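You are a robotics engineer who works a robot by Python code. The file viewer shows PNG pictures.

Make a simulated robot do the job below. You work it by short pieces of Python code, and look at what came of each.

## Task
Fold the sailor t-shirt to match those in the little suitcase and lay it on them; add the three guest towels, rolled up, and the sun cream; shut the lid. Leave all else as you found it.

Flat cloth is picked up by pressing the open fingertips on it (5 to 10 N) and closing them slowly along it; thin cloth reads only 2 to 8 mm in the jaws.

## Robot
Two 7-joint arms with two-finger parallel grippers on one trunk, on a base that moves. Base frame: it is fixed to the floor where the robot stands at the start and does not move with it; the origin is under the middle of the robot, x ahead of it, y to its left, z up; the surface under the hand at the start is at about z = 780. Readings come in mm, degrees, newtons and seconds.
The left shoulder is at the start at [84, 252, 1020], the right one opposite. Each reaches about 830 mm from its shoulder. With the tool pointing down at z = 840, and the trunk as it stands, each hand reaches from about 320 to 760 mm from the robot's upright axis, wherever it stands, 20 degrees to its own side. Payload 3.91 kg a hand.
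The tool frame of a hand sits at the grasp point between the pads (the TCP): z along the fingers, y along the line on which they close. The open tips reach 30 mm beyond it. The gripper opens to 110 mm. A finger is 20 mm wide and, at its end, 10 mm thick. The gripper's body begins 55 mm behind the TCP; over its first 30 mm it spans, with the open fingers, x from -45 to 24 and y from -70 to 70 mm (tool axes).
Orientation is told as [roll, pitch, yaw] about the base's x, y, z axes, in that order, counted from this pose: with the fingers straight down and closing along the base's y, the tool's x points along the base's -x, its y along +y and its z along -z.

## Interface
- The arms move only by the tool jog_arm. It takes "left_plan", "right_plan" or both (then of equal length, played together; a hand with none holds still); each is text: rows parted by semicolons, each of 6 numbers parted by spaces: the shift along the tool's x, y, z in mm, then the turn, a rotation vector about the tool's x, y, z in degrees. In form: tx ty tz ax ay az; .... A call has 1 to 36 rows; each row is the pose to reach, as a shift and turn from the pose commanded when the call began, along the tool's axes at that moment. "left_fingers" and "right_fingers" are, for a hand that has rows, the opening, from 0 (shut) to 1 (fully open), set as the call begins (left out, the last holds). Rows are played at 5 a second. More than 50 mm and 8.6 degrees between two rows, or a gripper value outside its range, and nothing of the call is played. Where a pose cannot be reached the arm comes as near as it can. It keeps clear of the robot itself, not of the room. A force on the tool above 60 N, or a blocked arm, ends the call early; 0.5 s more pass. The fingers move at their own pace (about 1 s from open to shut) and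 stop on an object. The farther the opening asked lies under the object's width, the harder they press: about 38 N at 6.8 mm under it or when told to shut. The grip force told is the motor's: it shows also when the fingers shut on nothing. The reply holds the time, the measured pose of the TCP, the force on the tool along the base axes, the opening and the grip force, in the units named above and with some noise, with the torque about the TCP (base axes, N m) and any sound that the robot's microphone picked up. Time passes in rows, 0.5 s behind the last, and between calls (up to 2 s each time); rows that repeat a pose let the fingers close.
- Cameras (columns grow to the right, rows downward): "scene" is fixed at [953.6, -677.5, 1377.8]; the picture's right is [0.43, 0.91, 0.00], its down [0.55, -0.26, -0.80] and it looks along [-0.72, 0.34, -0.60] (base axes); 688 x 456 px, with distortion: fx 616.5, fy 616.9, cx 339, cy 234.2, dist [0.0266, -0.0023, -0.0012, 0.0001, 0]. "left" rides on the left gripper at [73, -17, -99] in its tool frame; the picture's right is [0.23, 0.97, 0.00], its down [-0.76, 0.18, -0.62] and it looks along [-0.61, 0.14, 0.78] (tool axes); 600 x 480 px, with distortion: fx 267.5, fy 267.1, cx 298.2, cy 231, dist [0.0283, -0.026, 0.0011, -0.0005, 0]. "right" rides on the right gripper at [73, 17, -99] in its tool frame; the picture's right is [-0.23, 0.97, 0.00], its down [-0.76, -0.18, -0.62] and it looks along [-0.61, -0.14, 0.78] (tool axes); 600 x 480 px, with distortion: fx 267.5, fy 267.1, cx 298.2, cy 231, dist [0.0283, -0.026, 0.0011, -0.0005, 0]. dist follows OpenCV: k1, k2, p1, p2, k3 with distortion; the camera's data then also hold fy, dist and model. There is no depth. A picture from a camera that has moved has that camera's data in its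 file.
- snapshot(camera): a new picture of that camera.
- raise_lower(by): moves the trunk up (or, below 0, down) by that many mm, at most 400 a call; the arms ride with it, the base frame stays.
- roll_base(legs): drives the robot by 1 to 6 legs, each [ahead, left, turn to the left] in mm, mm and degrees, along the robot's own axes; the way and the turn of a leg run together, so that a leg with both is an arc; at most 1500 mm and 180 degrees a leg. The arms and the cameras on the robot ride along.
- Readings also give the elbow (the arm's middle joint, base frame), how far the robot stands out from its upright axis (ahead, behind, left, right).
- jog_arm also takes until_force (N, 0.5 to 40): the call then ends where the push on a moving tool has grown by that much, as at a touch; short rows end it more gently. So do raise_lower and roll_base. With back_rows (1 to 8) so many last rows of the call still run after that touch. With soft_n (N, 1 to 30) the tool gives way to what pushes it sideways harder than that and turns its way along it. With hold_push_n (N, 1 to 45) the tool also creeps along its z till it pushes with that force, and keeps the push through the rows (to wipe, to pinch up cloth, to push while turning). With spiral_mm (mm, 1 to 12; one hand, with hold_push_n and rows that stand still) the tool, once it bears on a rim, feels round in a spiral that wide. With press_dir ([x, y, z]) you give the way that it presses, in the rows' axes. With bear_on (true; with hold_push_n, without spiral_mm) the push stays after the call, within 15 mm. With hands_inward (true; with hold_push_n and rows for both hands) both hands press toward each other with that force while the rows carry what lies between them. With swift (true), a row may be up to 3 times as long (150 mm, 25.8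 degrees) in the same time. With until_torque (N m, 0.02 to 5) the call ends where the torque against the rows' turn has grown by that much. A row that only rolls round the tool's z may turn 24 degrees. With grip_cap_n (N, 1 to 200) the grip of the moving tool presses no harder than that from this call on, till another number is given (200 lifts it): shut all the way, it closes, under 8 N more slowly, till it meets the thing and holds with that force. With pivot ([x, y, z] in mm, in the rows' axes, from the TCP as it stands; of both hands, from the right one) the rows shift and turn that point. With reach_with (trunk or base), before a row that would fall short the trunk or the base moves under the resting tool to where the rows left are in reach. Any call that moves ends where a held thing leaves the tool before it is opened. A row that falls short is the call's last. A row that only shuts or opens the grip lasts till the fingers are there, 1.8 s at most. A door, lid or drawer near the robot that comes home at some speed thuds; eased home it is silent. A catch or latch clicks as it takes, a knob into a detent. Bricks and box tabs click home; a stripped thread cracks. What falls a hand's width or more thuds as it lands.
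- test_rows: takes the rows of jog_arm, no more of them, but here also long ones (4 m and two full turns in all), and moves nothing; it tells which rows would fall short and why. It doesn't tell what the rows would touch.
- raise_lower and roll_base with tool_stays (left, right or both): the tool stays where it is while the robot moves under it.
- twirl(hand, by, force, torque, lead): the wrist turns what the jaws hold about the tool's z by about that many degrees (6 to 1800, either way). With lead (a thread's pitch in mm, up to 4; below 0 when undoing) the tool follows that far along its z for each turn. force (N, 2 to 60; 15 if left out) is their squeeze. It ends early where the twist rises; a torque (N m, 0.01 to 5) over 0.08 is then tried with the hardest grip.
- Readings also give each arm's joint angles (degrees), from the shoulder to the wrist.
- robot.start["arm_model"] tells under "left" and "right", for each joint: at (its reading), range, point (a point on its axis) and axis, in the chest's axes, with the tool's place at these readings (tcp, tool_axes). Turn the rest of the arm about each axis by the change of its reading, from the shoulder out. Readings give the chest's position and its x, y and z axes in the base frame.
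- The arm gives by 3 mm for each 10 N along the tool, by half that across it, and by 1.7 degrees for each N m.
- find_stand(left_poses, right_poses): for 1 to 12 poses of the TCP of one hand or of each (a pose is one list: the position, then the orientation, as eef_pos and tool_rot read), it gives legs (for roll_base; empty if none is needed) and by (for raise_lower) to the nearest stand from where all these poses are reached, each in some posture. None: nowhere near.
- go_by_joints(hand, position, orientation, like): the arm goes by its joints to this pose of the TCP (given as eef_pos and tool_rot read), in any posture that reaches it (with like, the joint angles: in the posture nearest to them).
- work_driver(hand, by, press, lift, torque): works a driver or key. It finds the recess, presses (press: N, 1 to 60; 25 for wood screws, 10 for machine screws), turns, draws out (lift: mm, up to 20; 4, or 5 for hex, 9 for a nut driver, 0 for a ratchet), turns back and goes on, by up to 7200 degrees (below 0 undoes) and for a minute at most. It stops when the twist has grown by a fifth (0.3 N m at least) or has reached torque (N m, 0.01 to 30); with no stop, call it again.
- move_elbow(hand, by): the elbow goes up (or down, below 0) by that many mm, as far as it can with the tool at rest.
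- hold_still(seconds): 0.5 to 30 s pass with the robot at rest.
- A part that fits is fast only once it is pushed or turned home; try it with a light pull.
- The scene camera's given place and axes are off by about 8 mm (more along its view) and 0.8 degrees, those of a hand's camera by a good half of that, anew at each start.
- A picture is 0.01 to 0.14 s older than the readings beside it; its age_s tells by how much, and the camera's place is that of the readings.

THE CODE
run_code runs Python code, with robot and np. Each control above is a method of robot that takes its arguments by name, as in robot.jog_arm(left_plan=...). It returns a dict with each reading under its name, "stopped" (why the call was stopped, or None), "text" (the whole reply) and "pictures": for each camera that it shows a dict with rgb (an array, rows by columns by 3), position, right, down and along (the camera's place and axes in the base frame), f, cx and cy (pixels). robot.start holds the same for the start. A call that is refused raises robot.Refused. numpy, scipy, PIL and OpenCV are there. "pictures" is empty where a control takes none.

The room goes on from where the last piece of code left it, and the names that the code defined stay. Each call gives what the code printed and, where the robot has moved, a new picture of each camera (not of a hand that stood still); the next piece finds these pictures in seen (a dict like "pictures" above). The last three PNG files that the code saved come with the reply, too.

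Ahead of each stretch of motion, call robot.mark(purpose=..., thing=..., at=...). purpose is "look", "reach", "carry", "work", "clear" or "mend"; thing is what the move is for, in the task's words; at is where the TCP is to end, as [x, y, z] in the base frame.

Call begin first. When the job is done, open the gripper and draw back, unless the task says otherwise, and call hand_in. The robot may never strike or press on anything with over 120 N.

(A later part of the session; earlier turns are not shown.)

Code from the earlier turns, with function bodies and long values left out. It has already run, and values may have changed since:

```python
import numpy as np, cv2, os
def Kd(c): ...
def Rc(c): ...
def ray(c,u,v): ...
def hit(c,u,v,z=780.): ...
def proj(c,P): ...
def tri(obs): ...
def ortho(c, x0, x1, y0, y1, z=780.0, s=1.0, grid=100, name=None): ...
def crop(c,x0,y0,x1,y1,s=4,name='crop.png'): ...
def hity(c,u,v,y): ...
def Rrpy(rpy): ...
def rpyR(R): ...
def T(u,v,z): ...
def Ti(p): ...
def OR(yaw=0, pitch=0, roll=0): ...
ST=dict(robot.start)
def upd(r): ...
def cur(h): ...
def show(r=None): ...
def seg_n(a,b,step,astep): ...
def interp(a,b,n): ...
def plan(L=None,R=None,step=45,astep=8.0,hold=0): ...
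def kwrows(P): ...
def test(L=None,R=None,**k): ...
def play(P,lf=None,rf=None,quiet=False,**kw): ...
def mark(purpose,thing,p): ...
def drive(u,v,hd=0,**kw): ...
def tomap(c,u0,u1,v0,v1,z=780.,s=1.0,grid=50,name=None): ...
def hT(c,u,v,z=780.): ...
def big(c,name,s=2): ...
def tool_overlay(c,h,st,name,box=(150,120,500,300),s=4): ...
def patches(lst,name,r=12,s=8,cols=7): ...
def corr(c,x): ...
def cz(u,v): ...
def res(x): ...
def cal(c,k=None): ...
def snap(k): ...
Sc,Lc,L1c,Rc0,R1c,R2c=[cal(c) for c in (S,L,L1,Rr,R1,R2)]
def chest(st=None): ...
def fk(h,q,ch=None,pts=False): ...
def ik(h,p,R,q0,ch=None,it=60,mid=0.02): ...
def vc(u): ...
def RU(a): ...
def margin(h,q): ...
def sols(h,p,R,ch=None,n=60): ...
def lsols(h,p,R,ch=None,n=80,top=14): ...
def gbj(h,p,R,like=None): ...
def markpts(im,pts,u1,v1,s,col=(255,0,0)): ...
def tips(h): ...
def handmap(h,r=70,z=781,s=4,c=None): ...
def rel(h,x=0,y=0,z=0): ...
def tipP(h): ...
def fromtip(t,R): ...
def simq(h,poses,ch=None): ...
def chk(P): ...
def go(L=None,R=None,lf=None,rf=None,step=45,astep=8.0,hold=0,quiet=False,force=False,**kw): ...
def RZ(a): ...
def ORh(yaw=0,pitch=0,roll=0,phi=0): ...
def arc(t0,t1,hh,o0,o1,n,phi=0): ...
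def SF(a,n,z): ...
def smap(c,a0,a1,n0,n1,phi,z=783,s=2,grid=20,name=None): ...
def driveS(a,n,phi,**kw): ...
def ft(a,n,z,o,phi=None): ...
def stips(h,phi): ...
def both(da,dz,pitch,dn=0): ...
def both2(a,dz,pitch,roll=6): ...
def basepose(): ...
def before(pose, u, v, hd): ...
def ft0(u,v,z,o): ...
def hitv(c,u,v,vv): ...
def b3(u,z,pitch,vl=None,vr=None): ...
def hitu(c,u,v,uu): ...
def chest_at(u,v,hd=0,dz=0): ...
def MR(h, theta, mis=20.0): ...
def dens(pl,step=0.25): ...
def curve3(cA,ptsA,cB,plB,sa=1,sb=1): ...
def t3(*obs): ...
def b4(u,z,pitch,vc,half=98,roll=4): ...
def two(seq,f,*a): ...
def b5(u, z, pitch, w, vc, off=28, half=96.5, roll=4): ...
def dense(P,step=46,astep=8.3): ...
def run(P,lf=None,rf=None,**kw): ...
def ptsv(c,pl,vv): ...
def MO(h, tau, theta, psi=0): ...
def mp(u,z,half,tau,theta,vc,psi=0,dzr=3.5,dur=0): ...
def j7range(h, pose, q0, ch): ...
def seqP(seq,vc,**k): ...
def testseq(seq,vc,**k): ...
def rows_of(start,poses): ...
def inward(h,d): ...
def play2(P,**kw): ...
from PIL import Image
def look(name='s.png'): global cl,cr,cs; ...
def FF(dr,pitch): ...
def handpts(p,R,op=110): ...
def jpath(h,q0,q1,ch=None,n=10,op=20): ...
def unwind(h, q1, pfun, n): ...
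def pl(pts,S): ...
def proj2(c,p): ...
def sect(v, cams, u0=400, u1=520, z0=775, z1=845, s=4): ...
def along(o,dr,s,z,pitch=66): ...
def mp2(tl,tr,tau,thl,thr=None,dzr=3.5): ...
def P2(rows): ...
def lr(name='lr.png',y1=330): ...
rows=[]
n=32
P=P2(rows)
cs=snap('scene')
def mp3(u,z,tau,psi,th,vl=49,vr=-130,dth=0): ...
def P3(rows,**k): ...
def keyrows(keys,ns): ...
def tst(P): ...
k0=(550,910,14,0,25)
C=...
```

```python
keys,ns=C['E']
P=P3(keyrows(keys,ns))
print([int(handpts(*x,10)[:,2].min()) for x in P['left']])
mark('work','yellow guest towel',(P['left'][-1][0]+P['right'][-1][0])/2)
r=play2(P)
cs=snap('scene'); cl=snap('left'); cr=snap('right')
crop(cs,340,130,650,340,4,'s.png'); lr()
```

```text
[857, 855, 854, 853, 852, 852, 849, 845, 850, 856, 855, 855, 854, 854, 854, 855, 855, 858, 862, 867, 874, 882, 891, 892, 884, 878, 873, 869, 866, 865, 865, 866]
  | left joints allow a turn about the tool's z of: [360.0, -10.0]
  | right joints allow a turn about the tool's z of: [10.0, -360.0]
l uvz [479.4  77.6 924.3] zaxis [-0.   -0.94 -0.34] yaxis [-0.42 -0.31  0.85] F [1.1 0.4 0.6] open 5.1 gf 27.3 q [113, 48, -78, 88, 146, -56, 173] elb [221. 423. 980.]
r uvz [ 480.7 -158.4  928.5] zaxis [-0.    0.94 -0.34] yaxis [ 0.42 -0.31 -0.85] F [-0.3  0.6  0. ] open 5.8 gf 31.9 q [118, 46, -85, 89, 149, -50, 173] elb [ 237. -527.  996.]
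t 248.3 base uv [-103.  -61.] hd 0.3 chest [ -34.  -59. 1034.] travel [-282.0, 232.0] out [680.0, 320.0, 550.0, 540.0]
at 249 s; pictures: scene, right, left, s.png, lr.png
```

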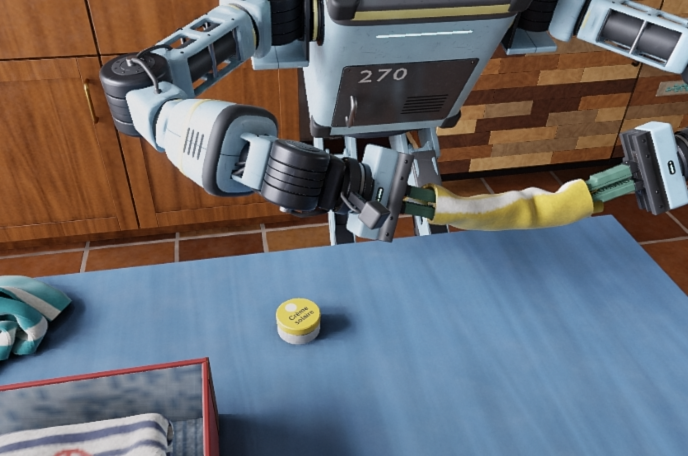

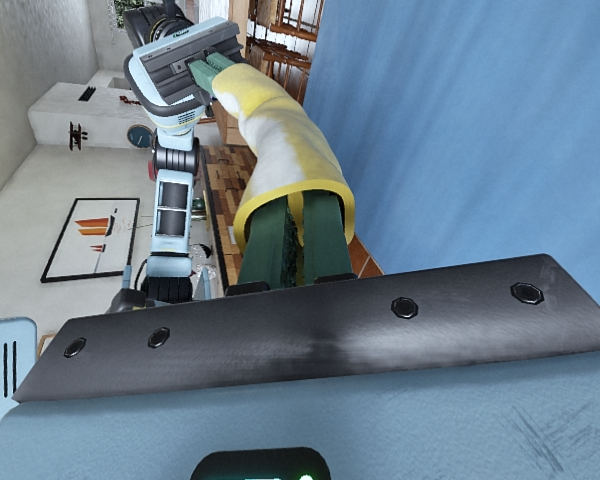

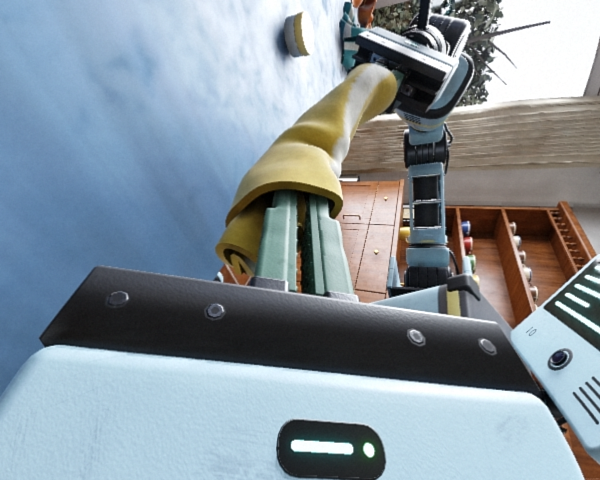

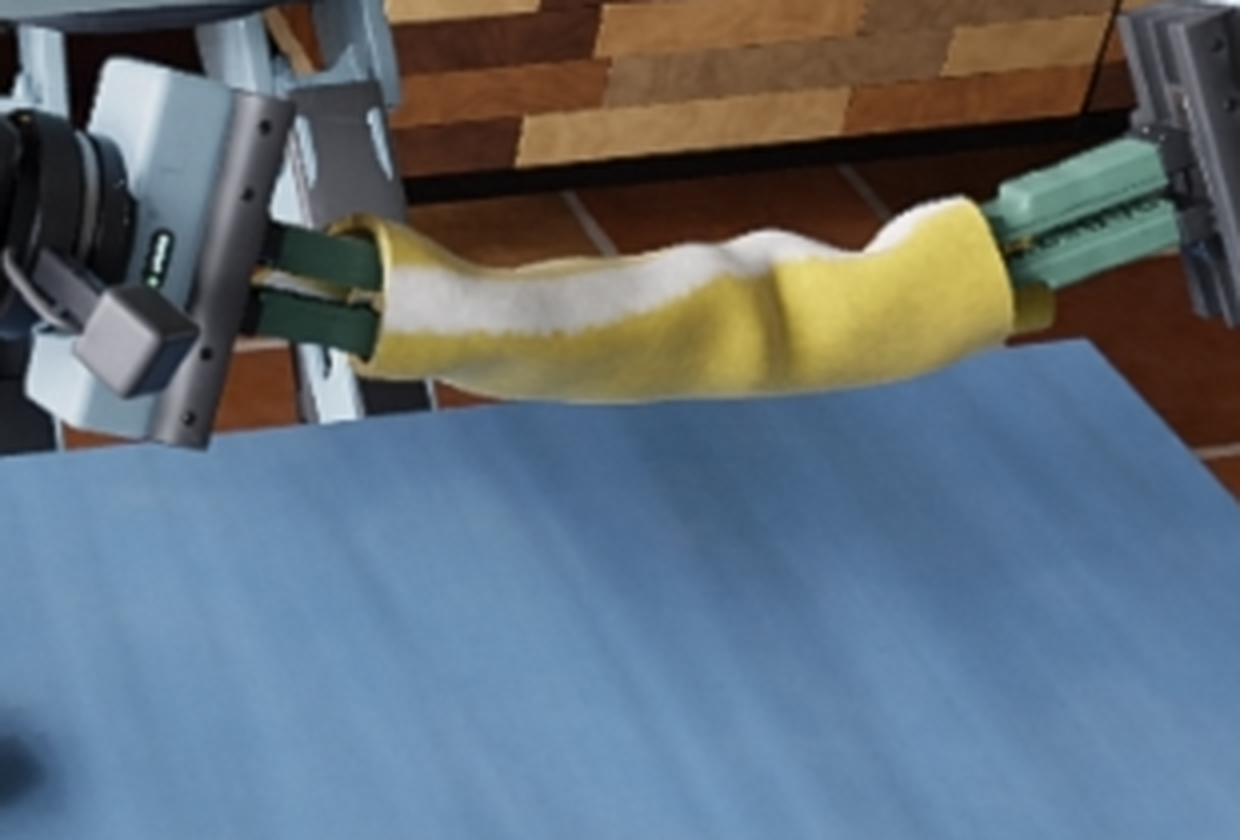

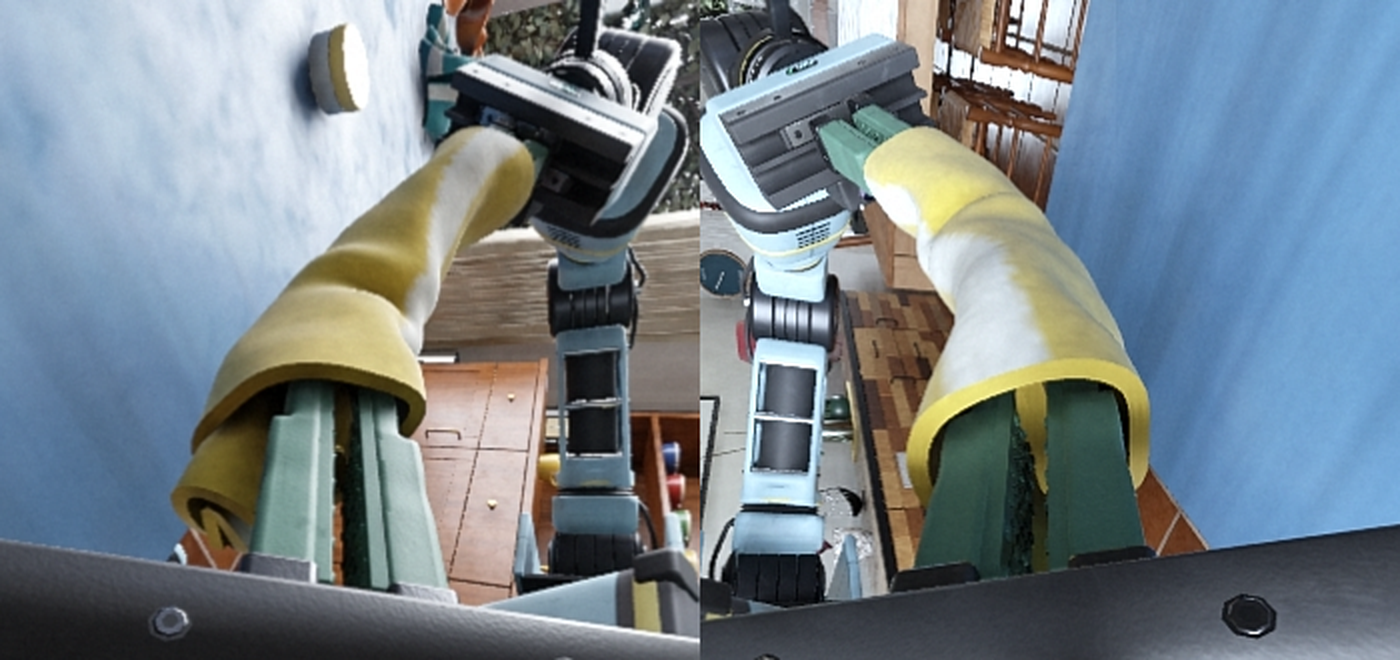

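```python
rows=[(505,895,23,0,-155),(525,872,27,0,-155),(528,850,31,0,-155),(515,832,34,0,-155),(495,818,37,0,-155),(478,809,38,0,-155),(470,804,38,0,-155)]
P=P3(rows); print(tst(P),[int(handpts(*x,10)[:,2].min()) for x in P['left']])
mark('carry','yellow guest towel',(P['left'][-1][0]+P['right'][-1][0])/2)
r=play2(P)
cs=snap('scene'); cl=snap('left'); cr=snap('right')
crop(cs,340,150,650,360,4,'s.png'); lr()
```

```text
every row is in reach [852, 837, 823, 811, 803, 794, 789]
  | left joints allow a turn about the tool's z of: [360.0, -10.0]
  | right joints allow a turn about the tool's z of: [10.0, -360.0]
l uvz [470.6  73.  824.7] zaxis [ 0.   -0.79 -0.61] yaxis [-0.42 -0.55  0.72] F [ 1.8 -1.7  3.6] open 5.1 gf 26.6 q [125, 45, -104, 90, 142, -46, 172] elb [ 235.  410. 1016.]
r uvz [ 469.7 -152.6  826.7] zaxis [-0.    0.79 -0.61] yaxis [ 0.42 -0.55 -0.72] F [0.1 1.6 1.4] open 5.8 gf 31.5 q [129, 40, -111, 90, 146, -41, 172] elb [ 255. -504. 1034.]
t 250.7 base uv [-103.  -61.] hd 0.3 chest [ -34.  -59. 1034.] travel [-282.0, 232.0] out [670.0, 320.0, 540.0, 520.0]
at 251 s; pictures: scene, right, left, s.png, lr.png
```

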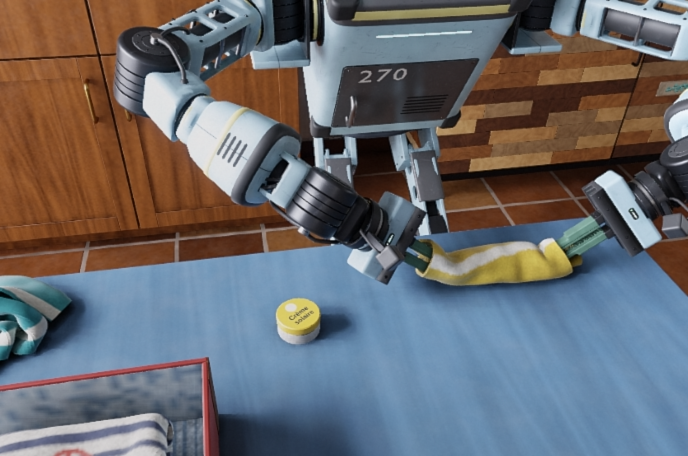

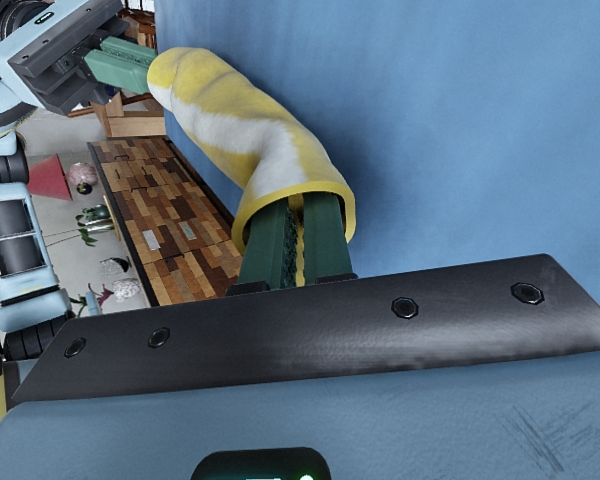

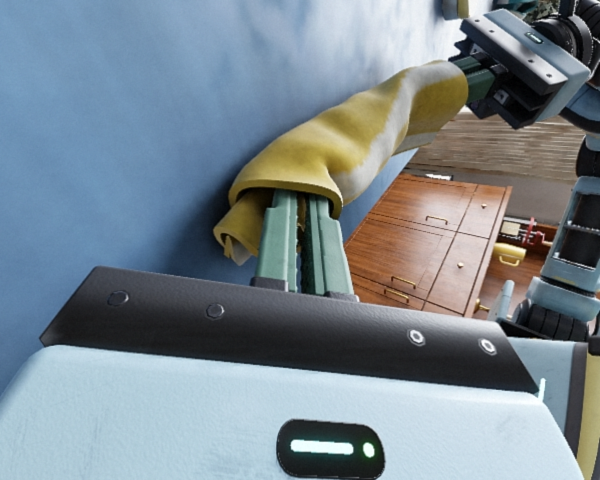

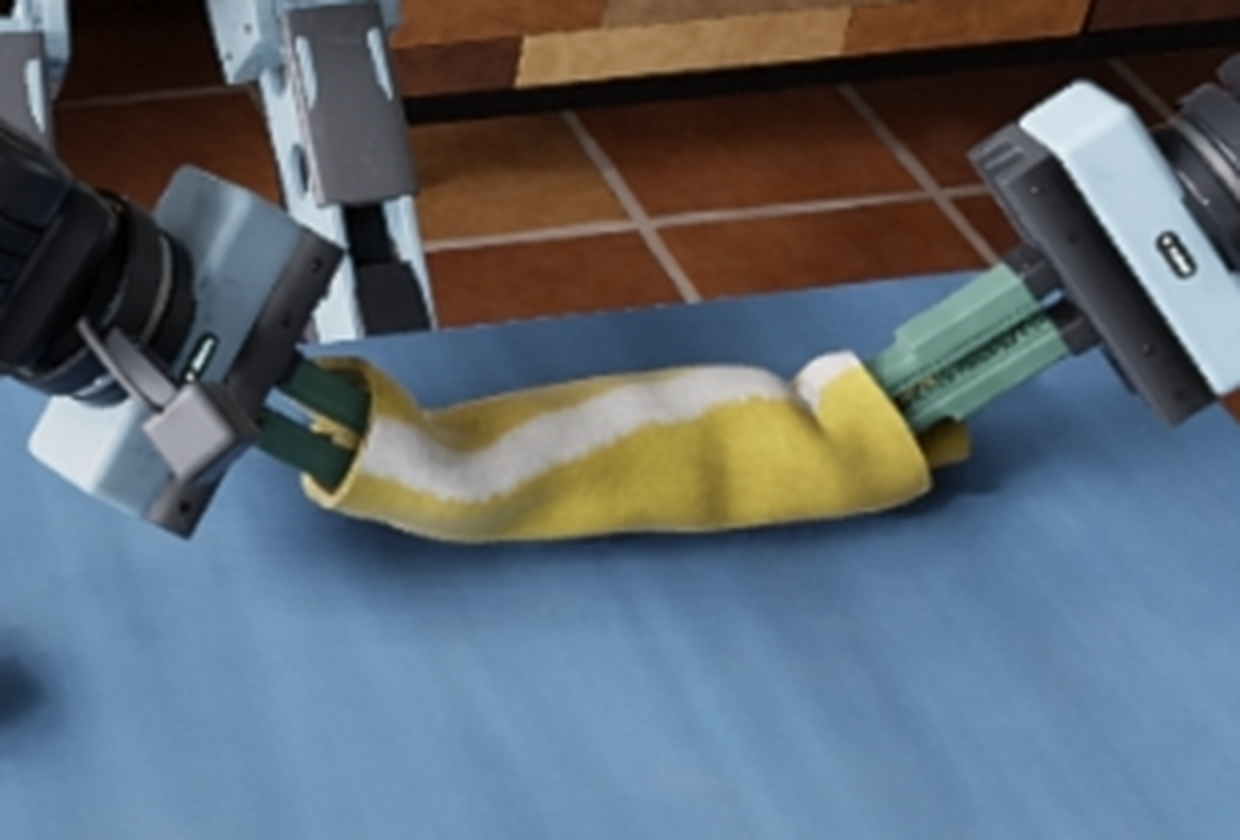

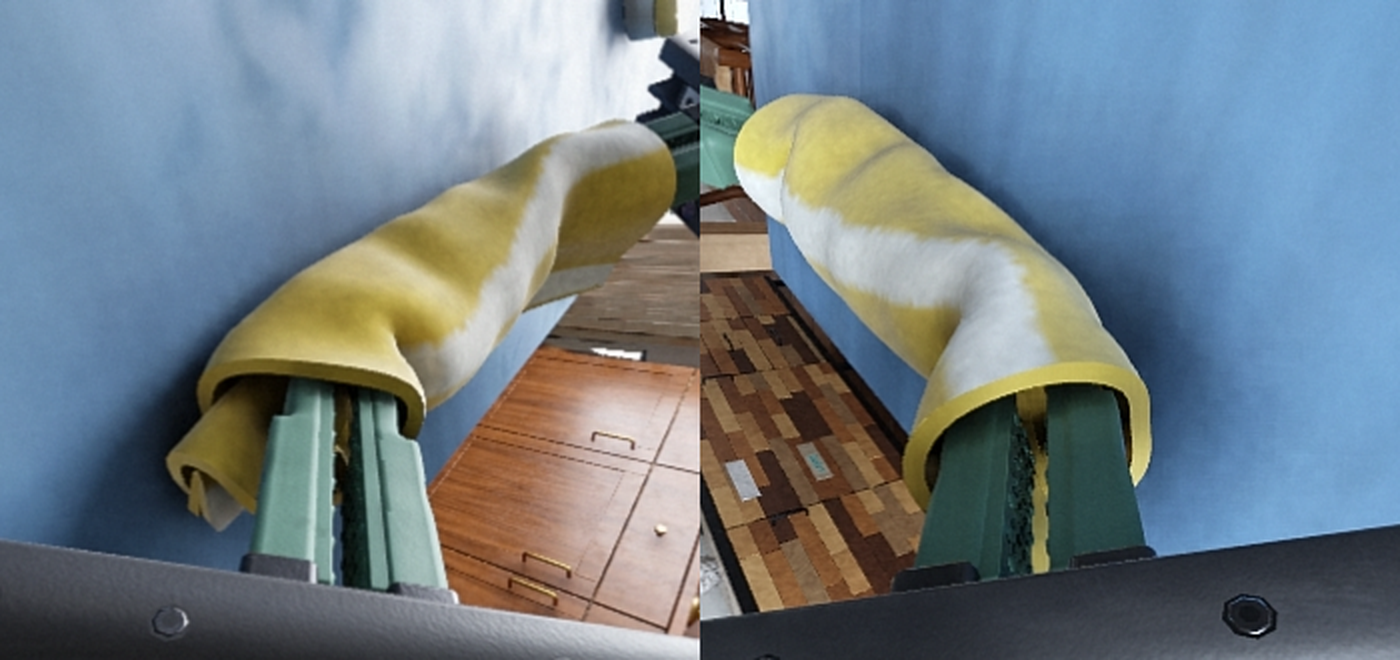

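```python
pR,RR_=cur('right')
d2=T(0,-np.cos(np.radians(32)),np.sin(np.radians(32)))
mark('clear','yellow guest towel',pR+d2*75)
play2({'right':[(pR,RR_),(pR+d2*2,RR_)]},rf=0.155,quiet=True)
r=play2({'right':[(pR+d2*d,RR_) for d in (4,14,30,52,78)]},rf=0.1)
cs=snap('scene'); cl=snap('left'); cr=snap('right')
crop(cs,340,150,650,360,4,'s.png'); lr()
```

```text
| right joints allow a turn about the tool's z of: [10.0, -360.0]
  | right joints allow a turn about the tool's z of: [10.0, -360.0]
l uvz [470.4  72.8 824.3] zaxis [ 0.   -0.79 -0.61] yaxis [-0.42 -0.55  0.72] F [ 1.2 -0.4  3.6] open 5.1 gf 27.0 q [125, 45, -104, 90, 142, -46, 172] elb [ 236.  409. 1016.]
r uvz [ 470.2 -219.1  867.7] zaxis [-0.    0.79 -0.61] yaxis [ 0.42 -0.55 -0.72] F [-0.1 -0.   0.3] open 10.9 gf 0.1 q [133, 49, -109, 91, 147, -51, 171] elb [ 223. -542. 1047.]
t 253.9 base uv [-103.  -61.] hd 0.3 chest [ -34.  -59. 1034.] travel [-282.0, 232.0] out [670.0, 320.0, 540.0, 560.0]
at 254 s; pictures: scene, right, s.png, lr.png
```

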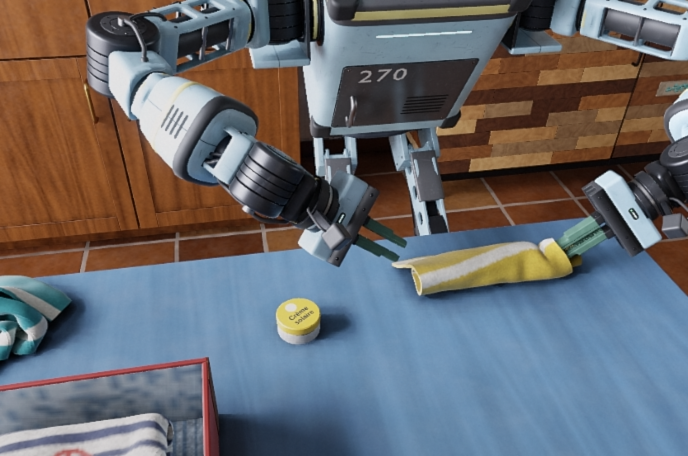

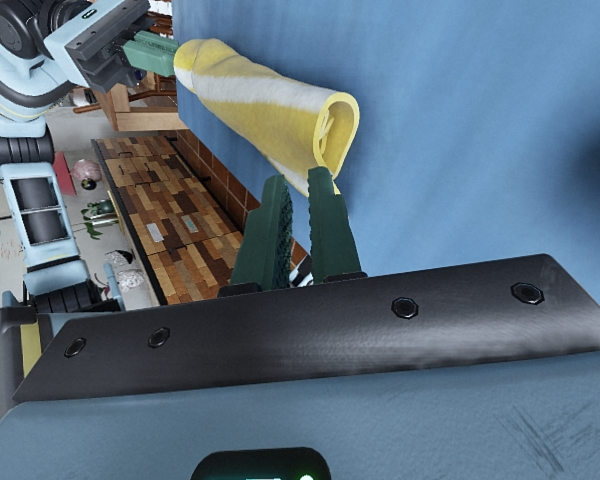

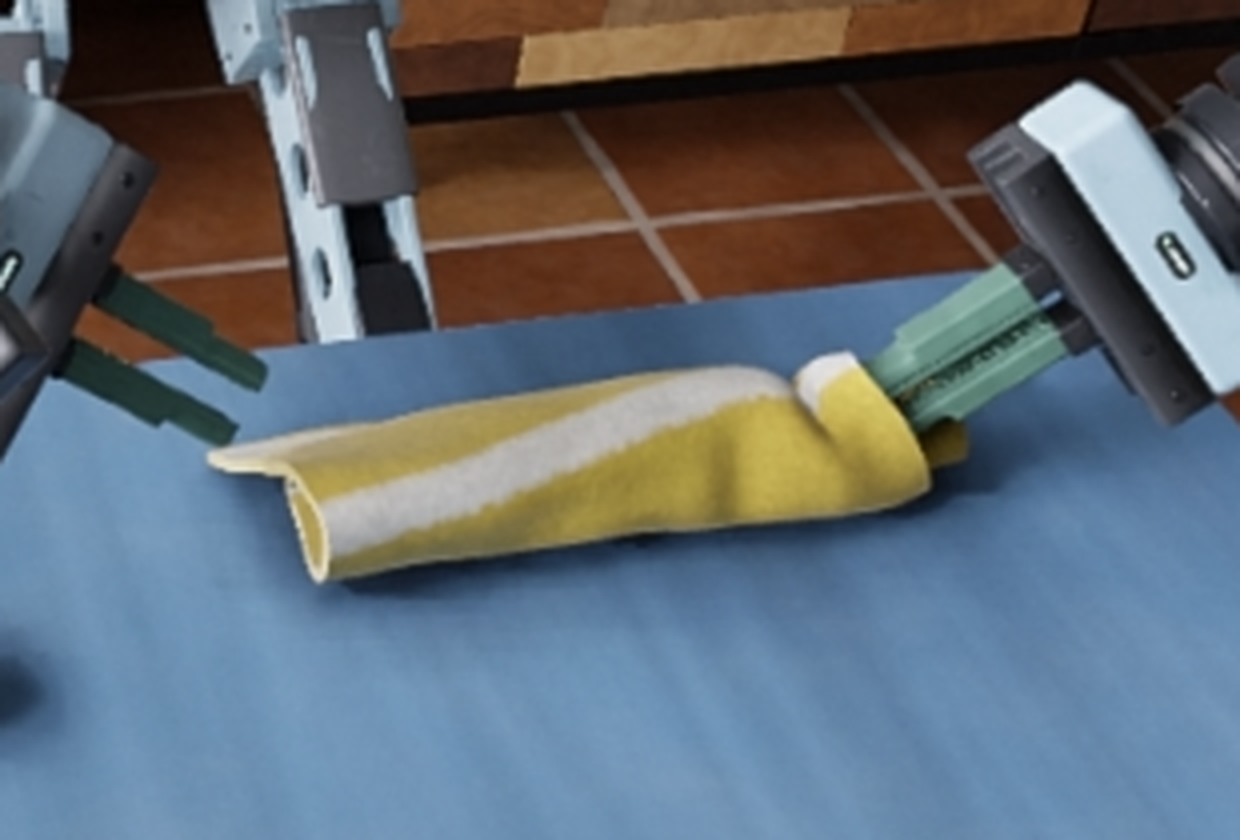

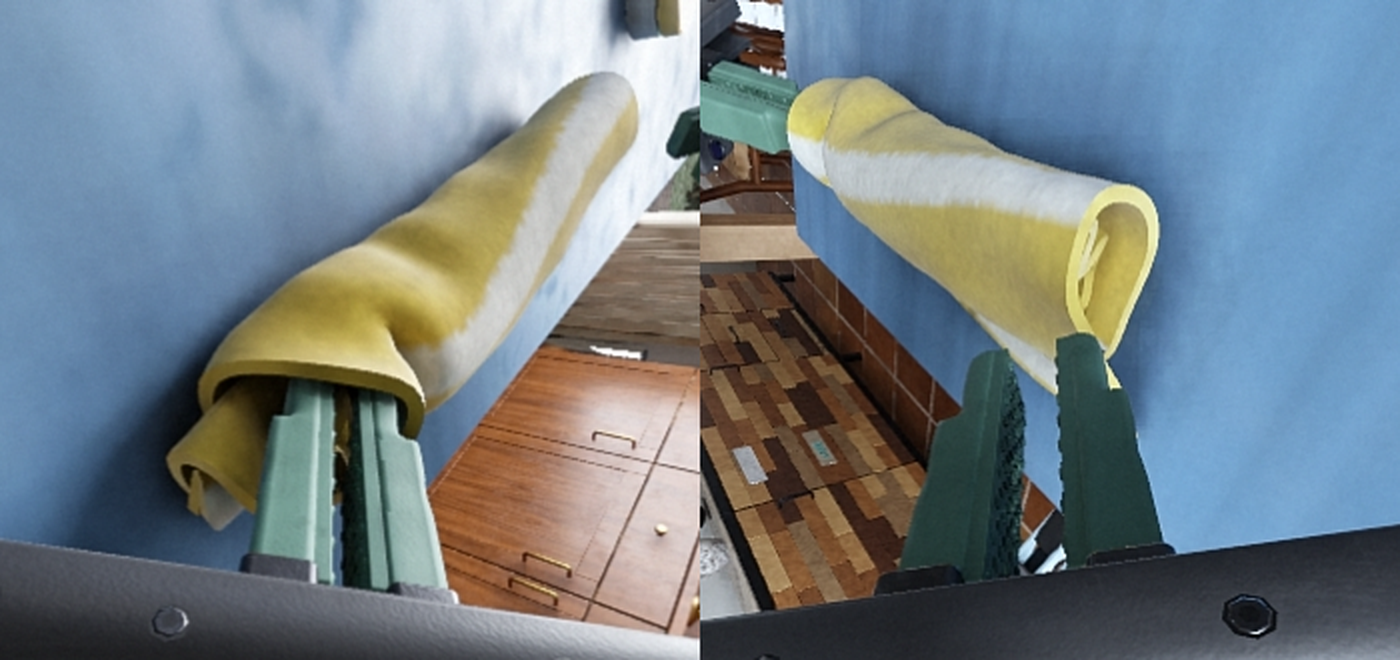

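```python
ims=[sect(v,[cs,cl,cr],410,530) for v in (20,-20,-50,-80,-120,-150)]
Image.fromarray(np.vstack([np.hstack(ims[:3]),np.hstack(ims[3:])])).save('sect.png')
tomap(cs,380,600,-240,150,795,3,50,'m2.png')
pG=fromtip((470,-55,860),OR(90,0,0))
qG,e=ik('right',*pG,np.array([135,30,-90,90,100,-96,-28.])); print(qG.round(),e,unwind('right',qG,None,None))
pG2=fromtip((470,-55,860),OR(-90,0,0))
qG2,e=ik('right',*pG2,np.array([135,30,-90,90,100,-96,150.])); print(qG2.round(),e,unwind('right',qG2,None,None))
```

```text
[132.   7. -91.  72.  97. -92. -25.] 0.024754365698028483 246.00976839689972
[132.   7. -91.  72.  97. -92. 155.] 0.02479206605350725 82.11197932896853
at 254 s; pictures: sect.png, m2.png
```

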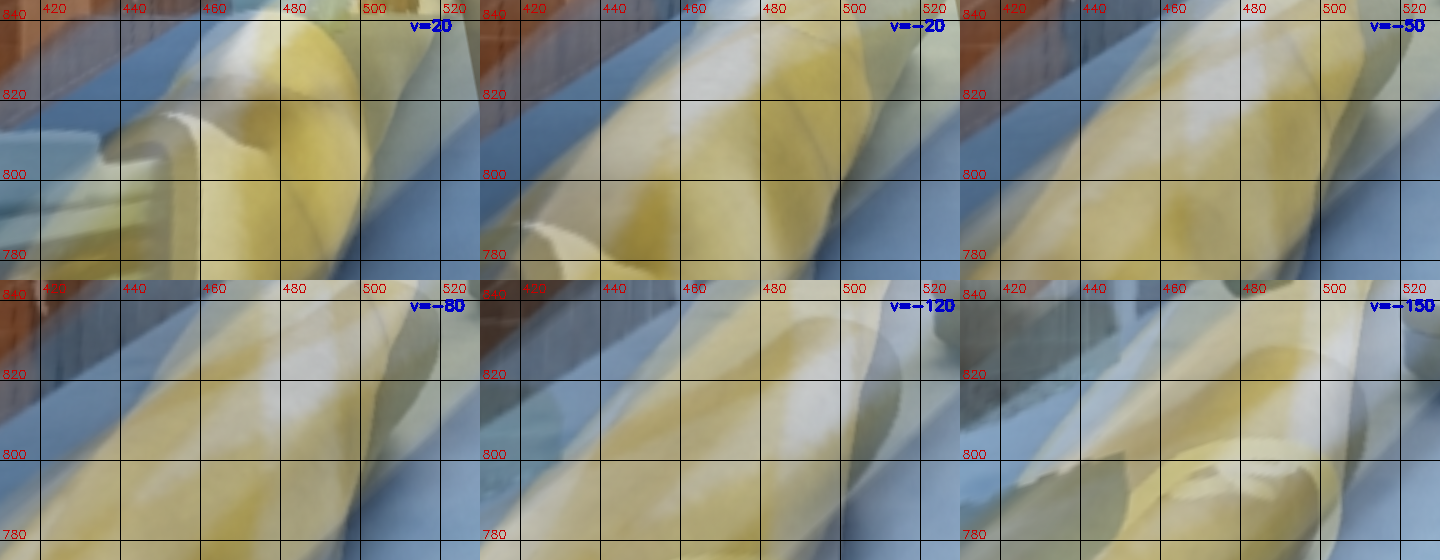

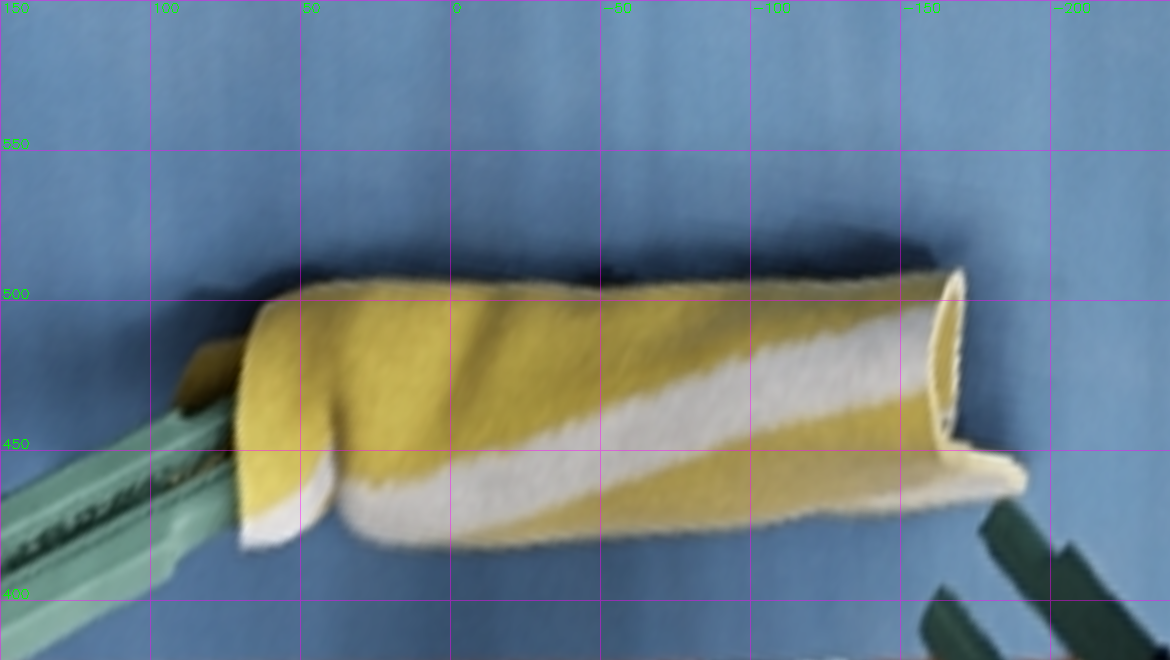

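```python
pG=fromtip((468,-50,862),OR(90,0,0))
qG,e=ik('right',*pG,np.array([135,30,-90,90,100,-96,-28.]))
PR=unwind('right',qG,pl([tipP('right'),(470,-185,885),(469,-110,900),(468,-58,882),(468,-50,862)],[0,.18,.55,.87,1]),16)
PR+=[ft0(468,-50,z,(90,0,0)) for z in (838,815,798,790)]
print([int(handpts(*x,88)[:,2].min()) for x in PR])
mark('reach','yellow guest towel',PR[-1][0])
r=play2({'right':PR},rf=0.8,swift=True)
cs=snap('scene'); cl=snap('left'); cr=snap('right')
```

```text
[824, 843, 862, 873, 884, 880, 878, 878, 878, 876, 875, 875, 875, 874, 868, 861, 838, 815, 798, 790]
  | right joints allow a turn about the tool's z of: [200.0, -140.0]
l uvz [470.3  72.9 824.3] zaxis [ 0.   -0.79 -0.61] yaxis [-0.42 -0.55  0.72] F [1.  0.4 3.3] open 5.1 gf 27.9 q [125, 45, -104, 90, 142, -46, 172] elb [ 236.  409. 1016.]
r uvz [468.  -50.  819.9] zaxis [ 0.   -0.01 -1.  ] yaxis [-1.  0. -0.] F [-0.2 -0.1  0.2] open 88.1 gf 0.1 q [129, 6, -99, 73, 96, -83, -24] elb [ 316. -316. 1043.]
t 258.5 base uv [-103.  -61.] hd 0.3 chest [ -34.  -59. 1034.] travel [-282.0, 232.0] out [670.0, 320.0, 540.0, 320.0]
at 258 s; pictures: scene, right
```

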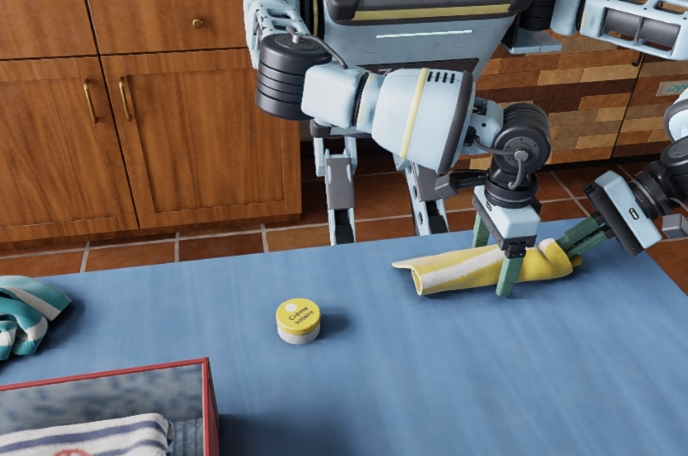

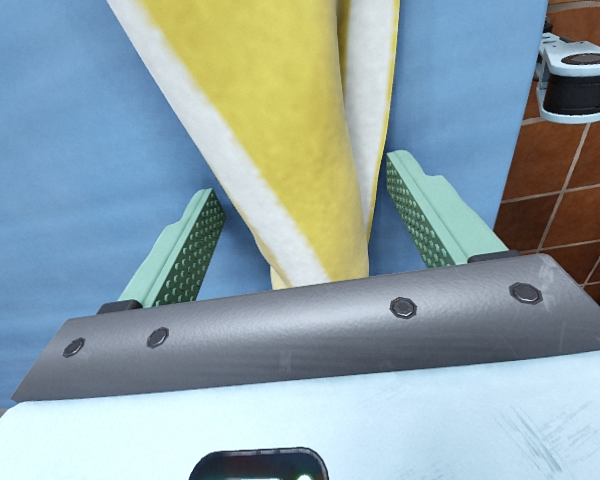

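```python
g=ft0(468,-50,787,(90,0,0))
r=play2({'right':[g]},rf=0.16,grip_cap_n=200)
cs=snap('scene'); cr=snap('right')
```

```text
| right joints allow a turn about the tool's z of: [200.0, -140.0]
l uvz [470.2  72.9 824.4] zaxis [ 0.   -0.79 -0.61] yaxis [-0.42 -0.55  0.72] F [1.2 0.3 3.2] open 5.1 gf 27.8 q [125, 45, -104, 90, 142, -46, 172] elb [ 236.  409. 1016.]
r uvz [468.  -50.3 818.1] zaxis [-0.  0. -1.] yaxis [-1. -0.  0.] F [-0.7 -0.3  3.8] open 22.4 gf 17.4 q [128, 6, -99, 73, 96, -83, -24] elb [ 317. -317. 1041.]
t 259.7 base uv [-103.  -61.] hd 0.3 chest [ -35.  -59. 1034.] travel [-282.0, 232.0] out [670.0, 320.0, 540.0, 330.0]
at 260 s; pictures: scene, right
```

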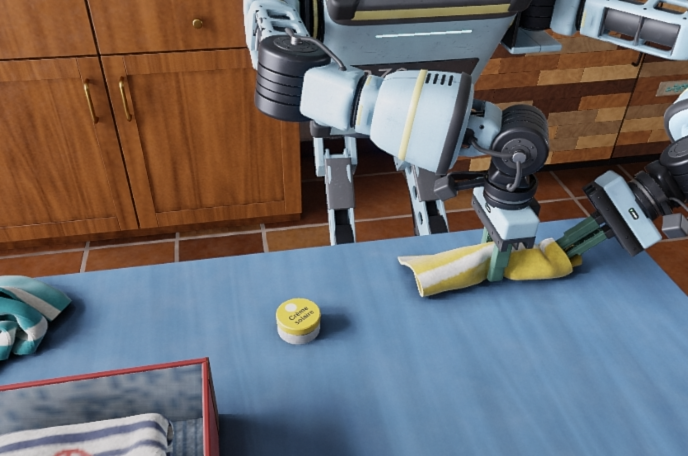

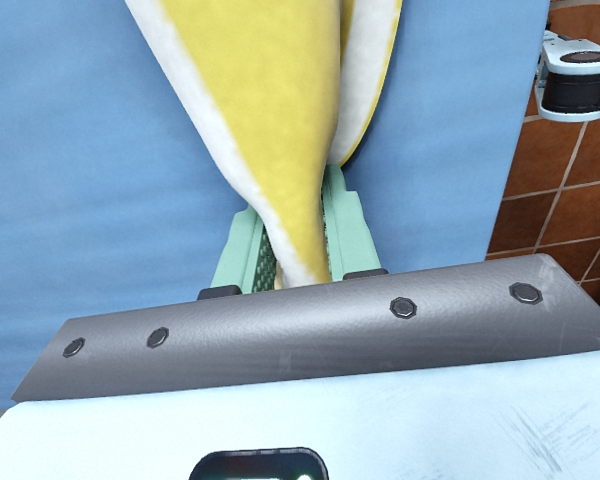

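```python
pL,RL_=cur('left')
d2=T(0,np.cos(np.radians(34)),np.sin(np.radians(34)))
mark('clear','yellow guest towel',pL+d2*75)
play2({'left':[(pL+d2*2,RL_)]},lf=0.13,quiet=True,grip_cap_n=200)
r=play2({'left':[(pL+d2*d,RL_) for d in (6,18,36,58,80)]})
cs=snap('scene'); cl=snap('left'); cr=snap('right')
crop(cs,340,150,650,360,4,'s.png')
tomap(R2c,330,1050,-1150,-400,800,1.3,50,'m.png')
```

```text
| left joints allow a turn about the tool's z of: [360.0, -10.0]
  | left joints allow a turn about the tool's z of: [360.0, -10.0]
l uvz [471.1 139.3 869.9] zaxis [ 0.   -0.79 -0.62] yaxis [-0.42 -0.56  0.71] F [0.6 0.9 0.2] open 13.9 gf 0.1 q [128, 53, -102, 89, 142, -57, 171] elb [ 205.  441. 1032.]
r uvz [468.1 -50.6 818.6] zaxis [-0.  0. -1.] yaxis [-1.  0.  0.] F [-1.  -0.1  4.3] open 21.1 gf 21.2 q [128, 6, -99, 73, 96, -83, -24] elb [ 317. -317. 1041.]
t 262.1 base uv [-103.  -61.] hd 0.3 chest [ -35.  -59. 1034.] travel [-282.0, 232.0] out [670.0, 320.0, 570.0, 330.0]
at 262 s; pictures: scene, left, s.png, m.png
```

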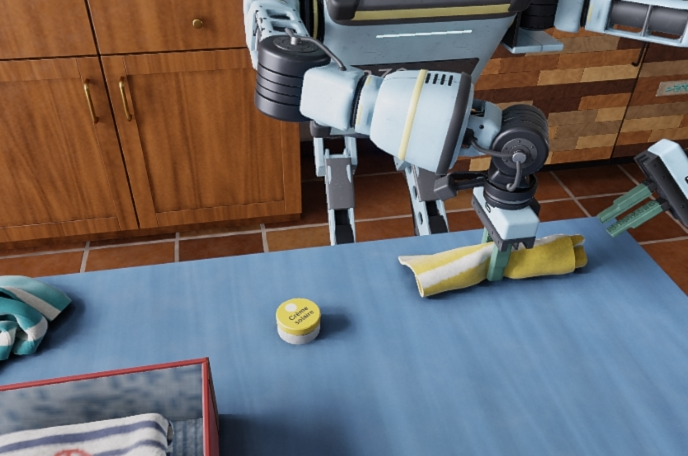

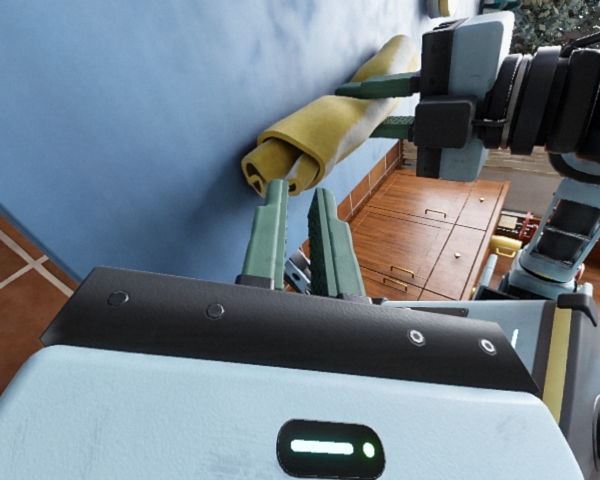

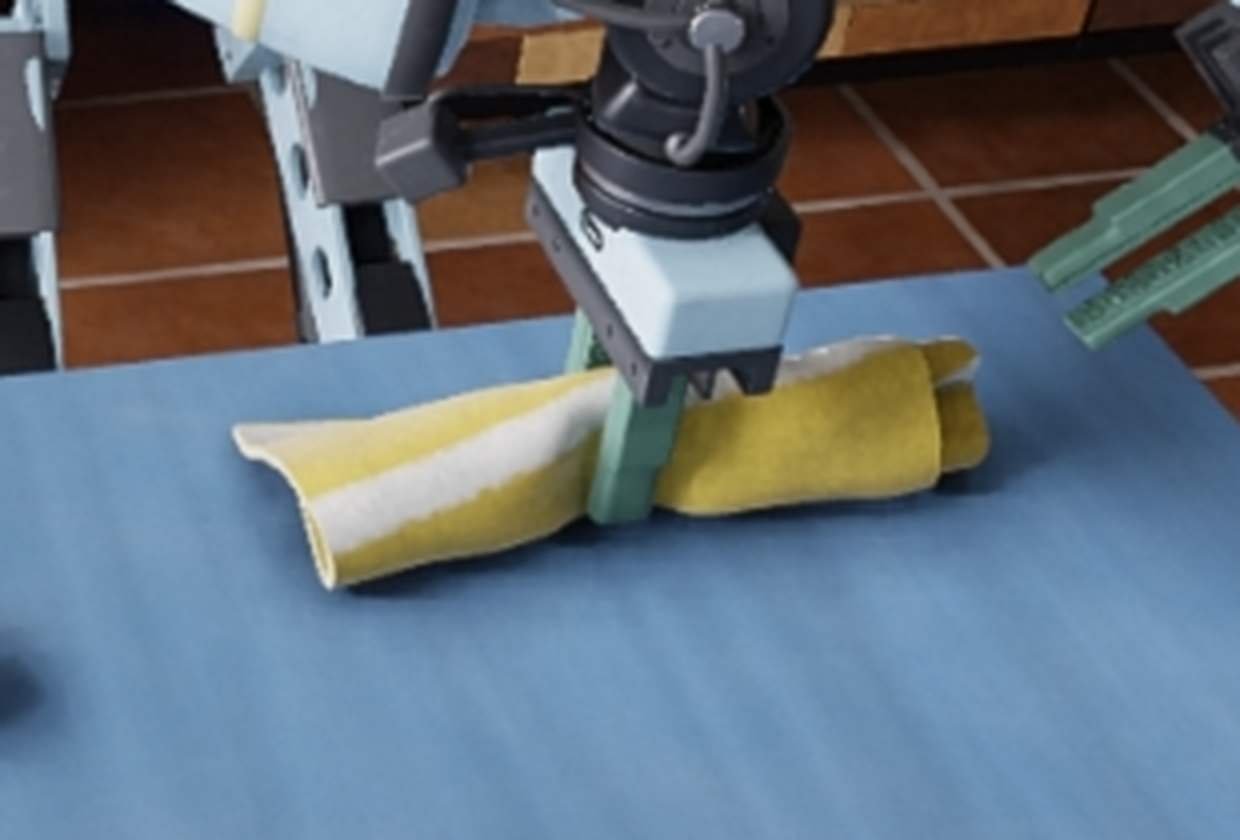

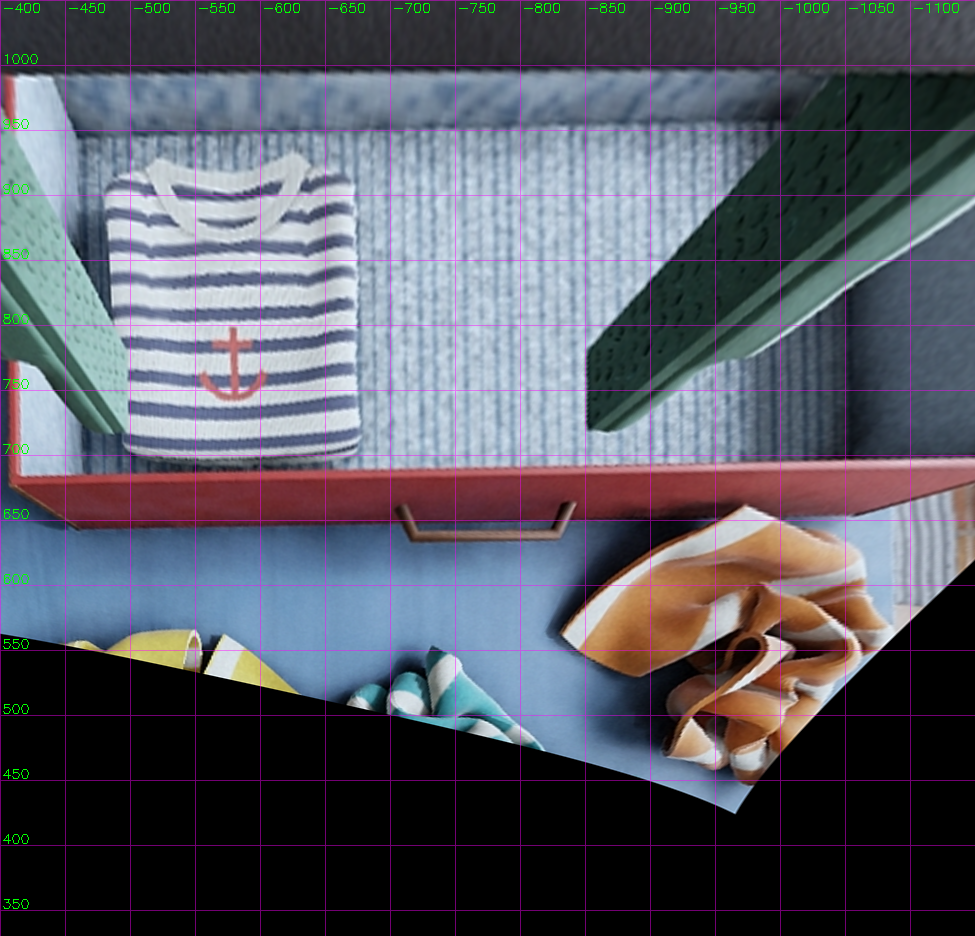

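```python
pL1=fromtip((400,150,1000),OR(-90,0,0))
qL1,e=ik('left',*pL1,np.array([135,40,-90,100,100,-96,-28.])); print(qL1.round(),e)
n=16
PL=unwind('left',qL1,pl([tipP('left'),(460,135,900),(420,145,975),(400,150,1000)],[0,.2,.7,1]),n)
fR=pl([(468,-50,787),(468,-50,797),(470,-52,840),(510,-110,950),(570,-175,1000)],[0,.1,.28,.68,1])
PR=[ft0(*fR(k/n),(90,0,0)) for k in range(1,n+1)]
mark('carry','yellow guest towel',ft0(712,-868,795,(90,0,0))[0])
r=play2({'left':PL,'right':PR},swift=True,lf=0.55)
cs=snap('scene'); cl=snap('left'); cr=snap('right')
```

```text
[ 145.   41.  -84.   98.  109. -107.  -29.] 0.26257027278238243
  | left joints allow a turn about the tool's z of: [140.0, -210.0]
  | right joints allow a turn about the tool's z of: [230.0, -110.0]
l uvz [ 400.9  150.9 1029.6] zaxis [-0.  0. -1.] yaxis [ 1.   -0.01 -0.  ] F [ 0.1 -0.2 -0.1] open 60.5 gf 0.0 q [146, 41, -85, 98, 110, -106, -30] elb [ 232.  391. 1125.]
r uvz [ 570.7 -173.9 1028.6] zaxis [-0. -0. -1.] yaxis [-1.   -0.01  0.  ] F [-0.1  0.2 -0.6] open 20.1 gf 15.1 q [144, 2, -92, 29, 101, -106, -62] elb [ 299. -289. 1130.]
t 265.8 base uv [-104.  -61.] hd 0.3 chest [ -34.  -59. 1034.] travel [-282.0, 232.0] out [730.0, 320.0, 520.0, 310.0]
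at 266 s; pictures: scene, right, left
```

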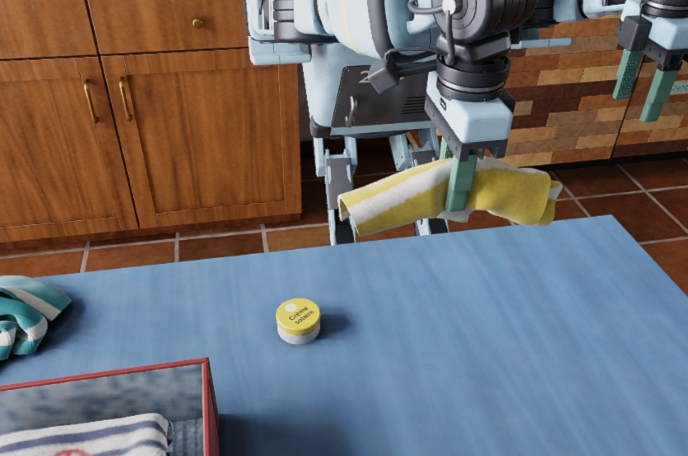

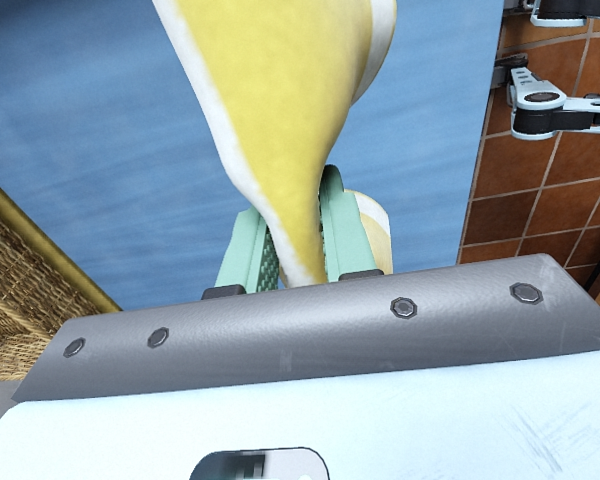

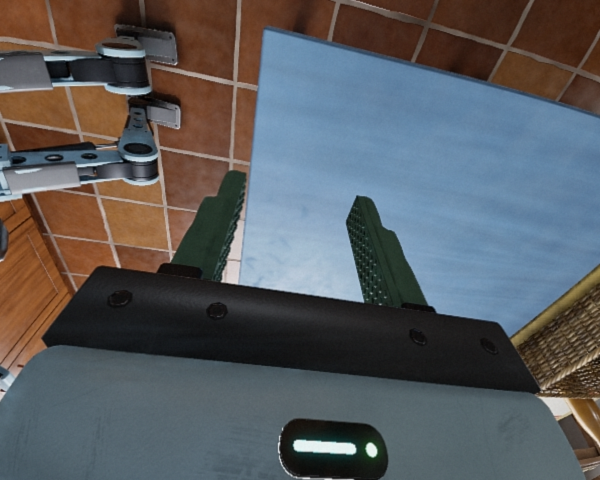

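```python
drive(42,-755,0)
cs=snap('scene'); cl=snap('left'); cr=snap('right')
tomap(cr,600,1020,-1120,-620,790,2,50,'m.png')
tomap(cl,340,680,-950,-520,800,2.5,50,'m2.png')
```

```text
l uvz [ 544.7 -551.1 1029.2] zaxis [-0. -0. -1.] yaxis [ 1.   -0.01 -0.  ] F [-0.1  0.2  0.2] open 60.5 gf 0.0 q [146, 41, -85, 98, 110, -106, -30] elb [ 377. -311. 1124.]
r uvz [ 712.3 -877.1 1028.4] zaxis [-0. -0. -1.] yaxis [-1.  0.  0.] F [-0.  -0.3 -0.5] open 20.1 gf 15.8 q [144, 2, -92, 29, 101, -106, -62] elb [ 440. -991. 1130.]
t 273.1 base uv [  39. -759.] hd -0.1 chest [ 109. -757. 1034.] travel [-282.0, 232.0] out [730.0, 320.0, 520.0, 310.0]
at 273 s; pictures: scene, right, left, m.png, m2.png
```

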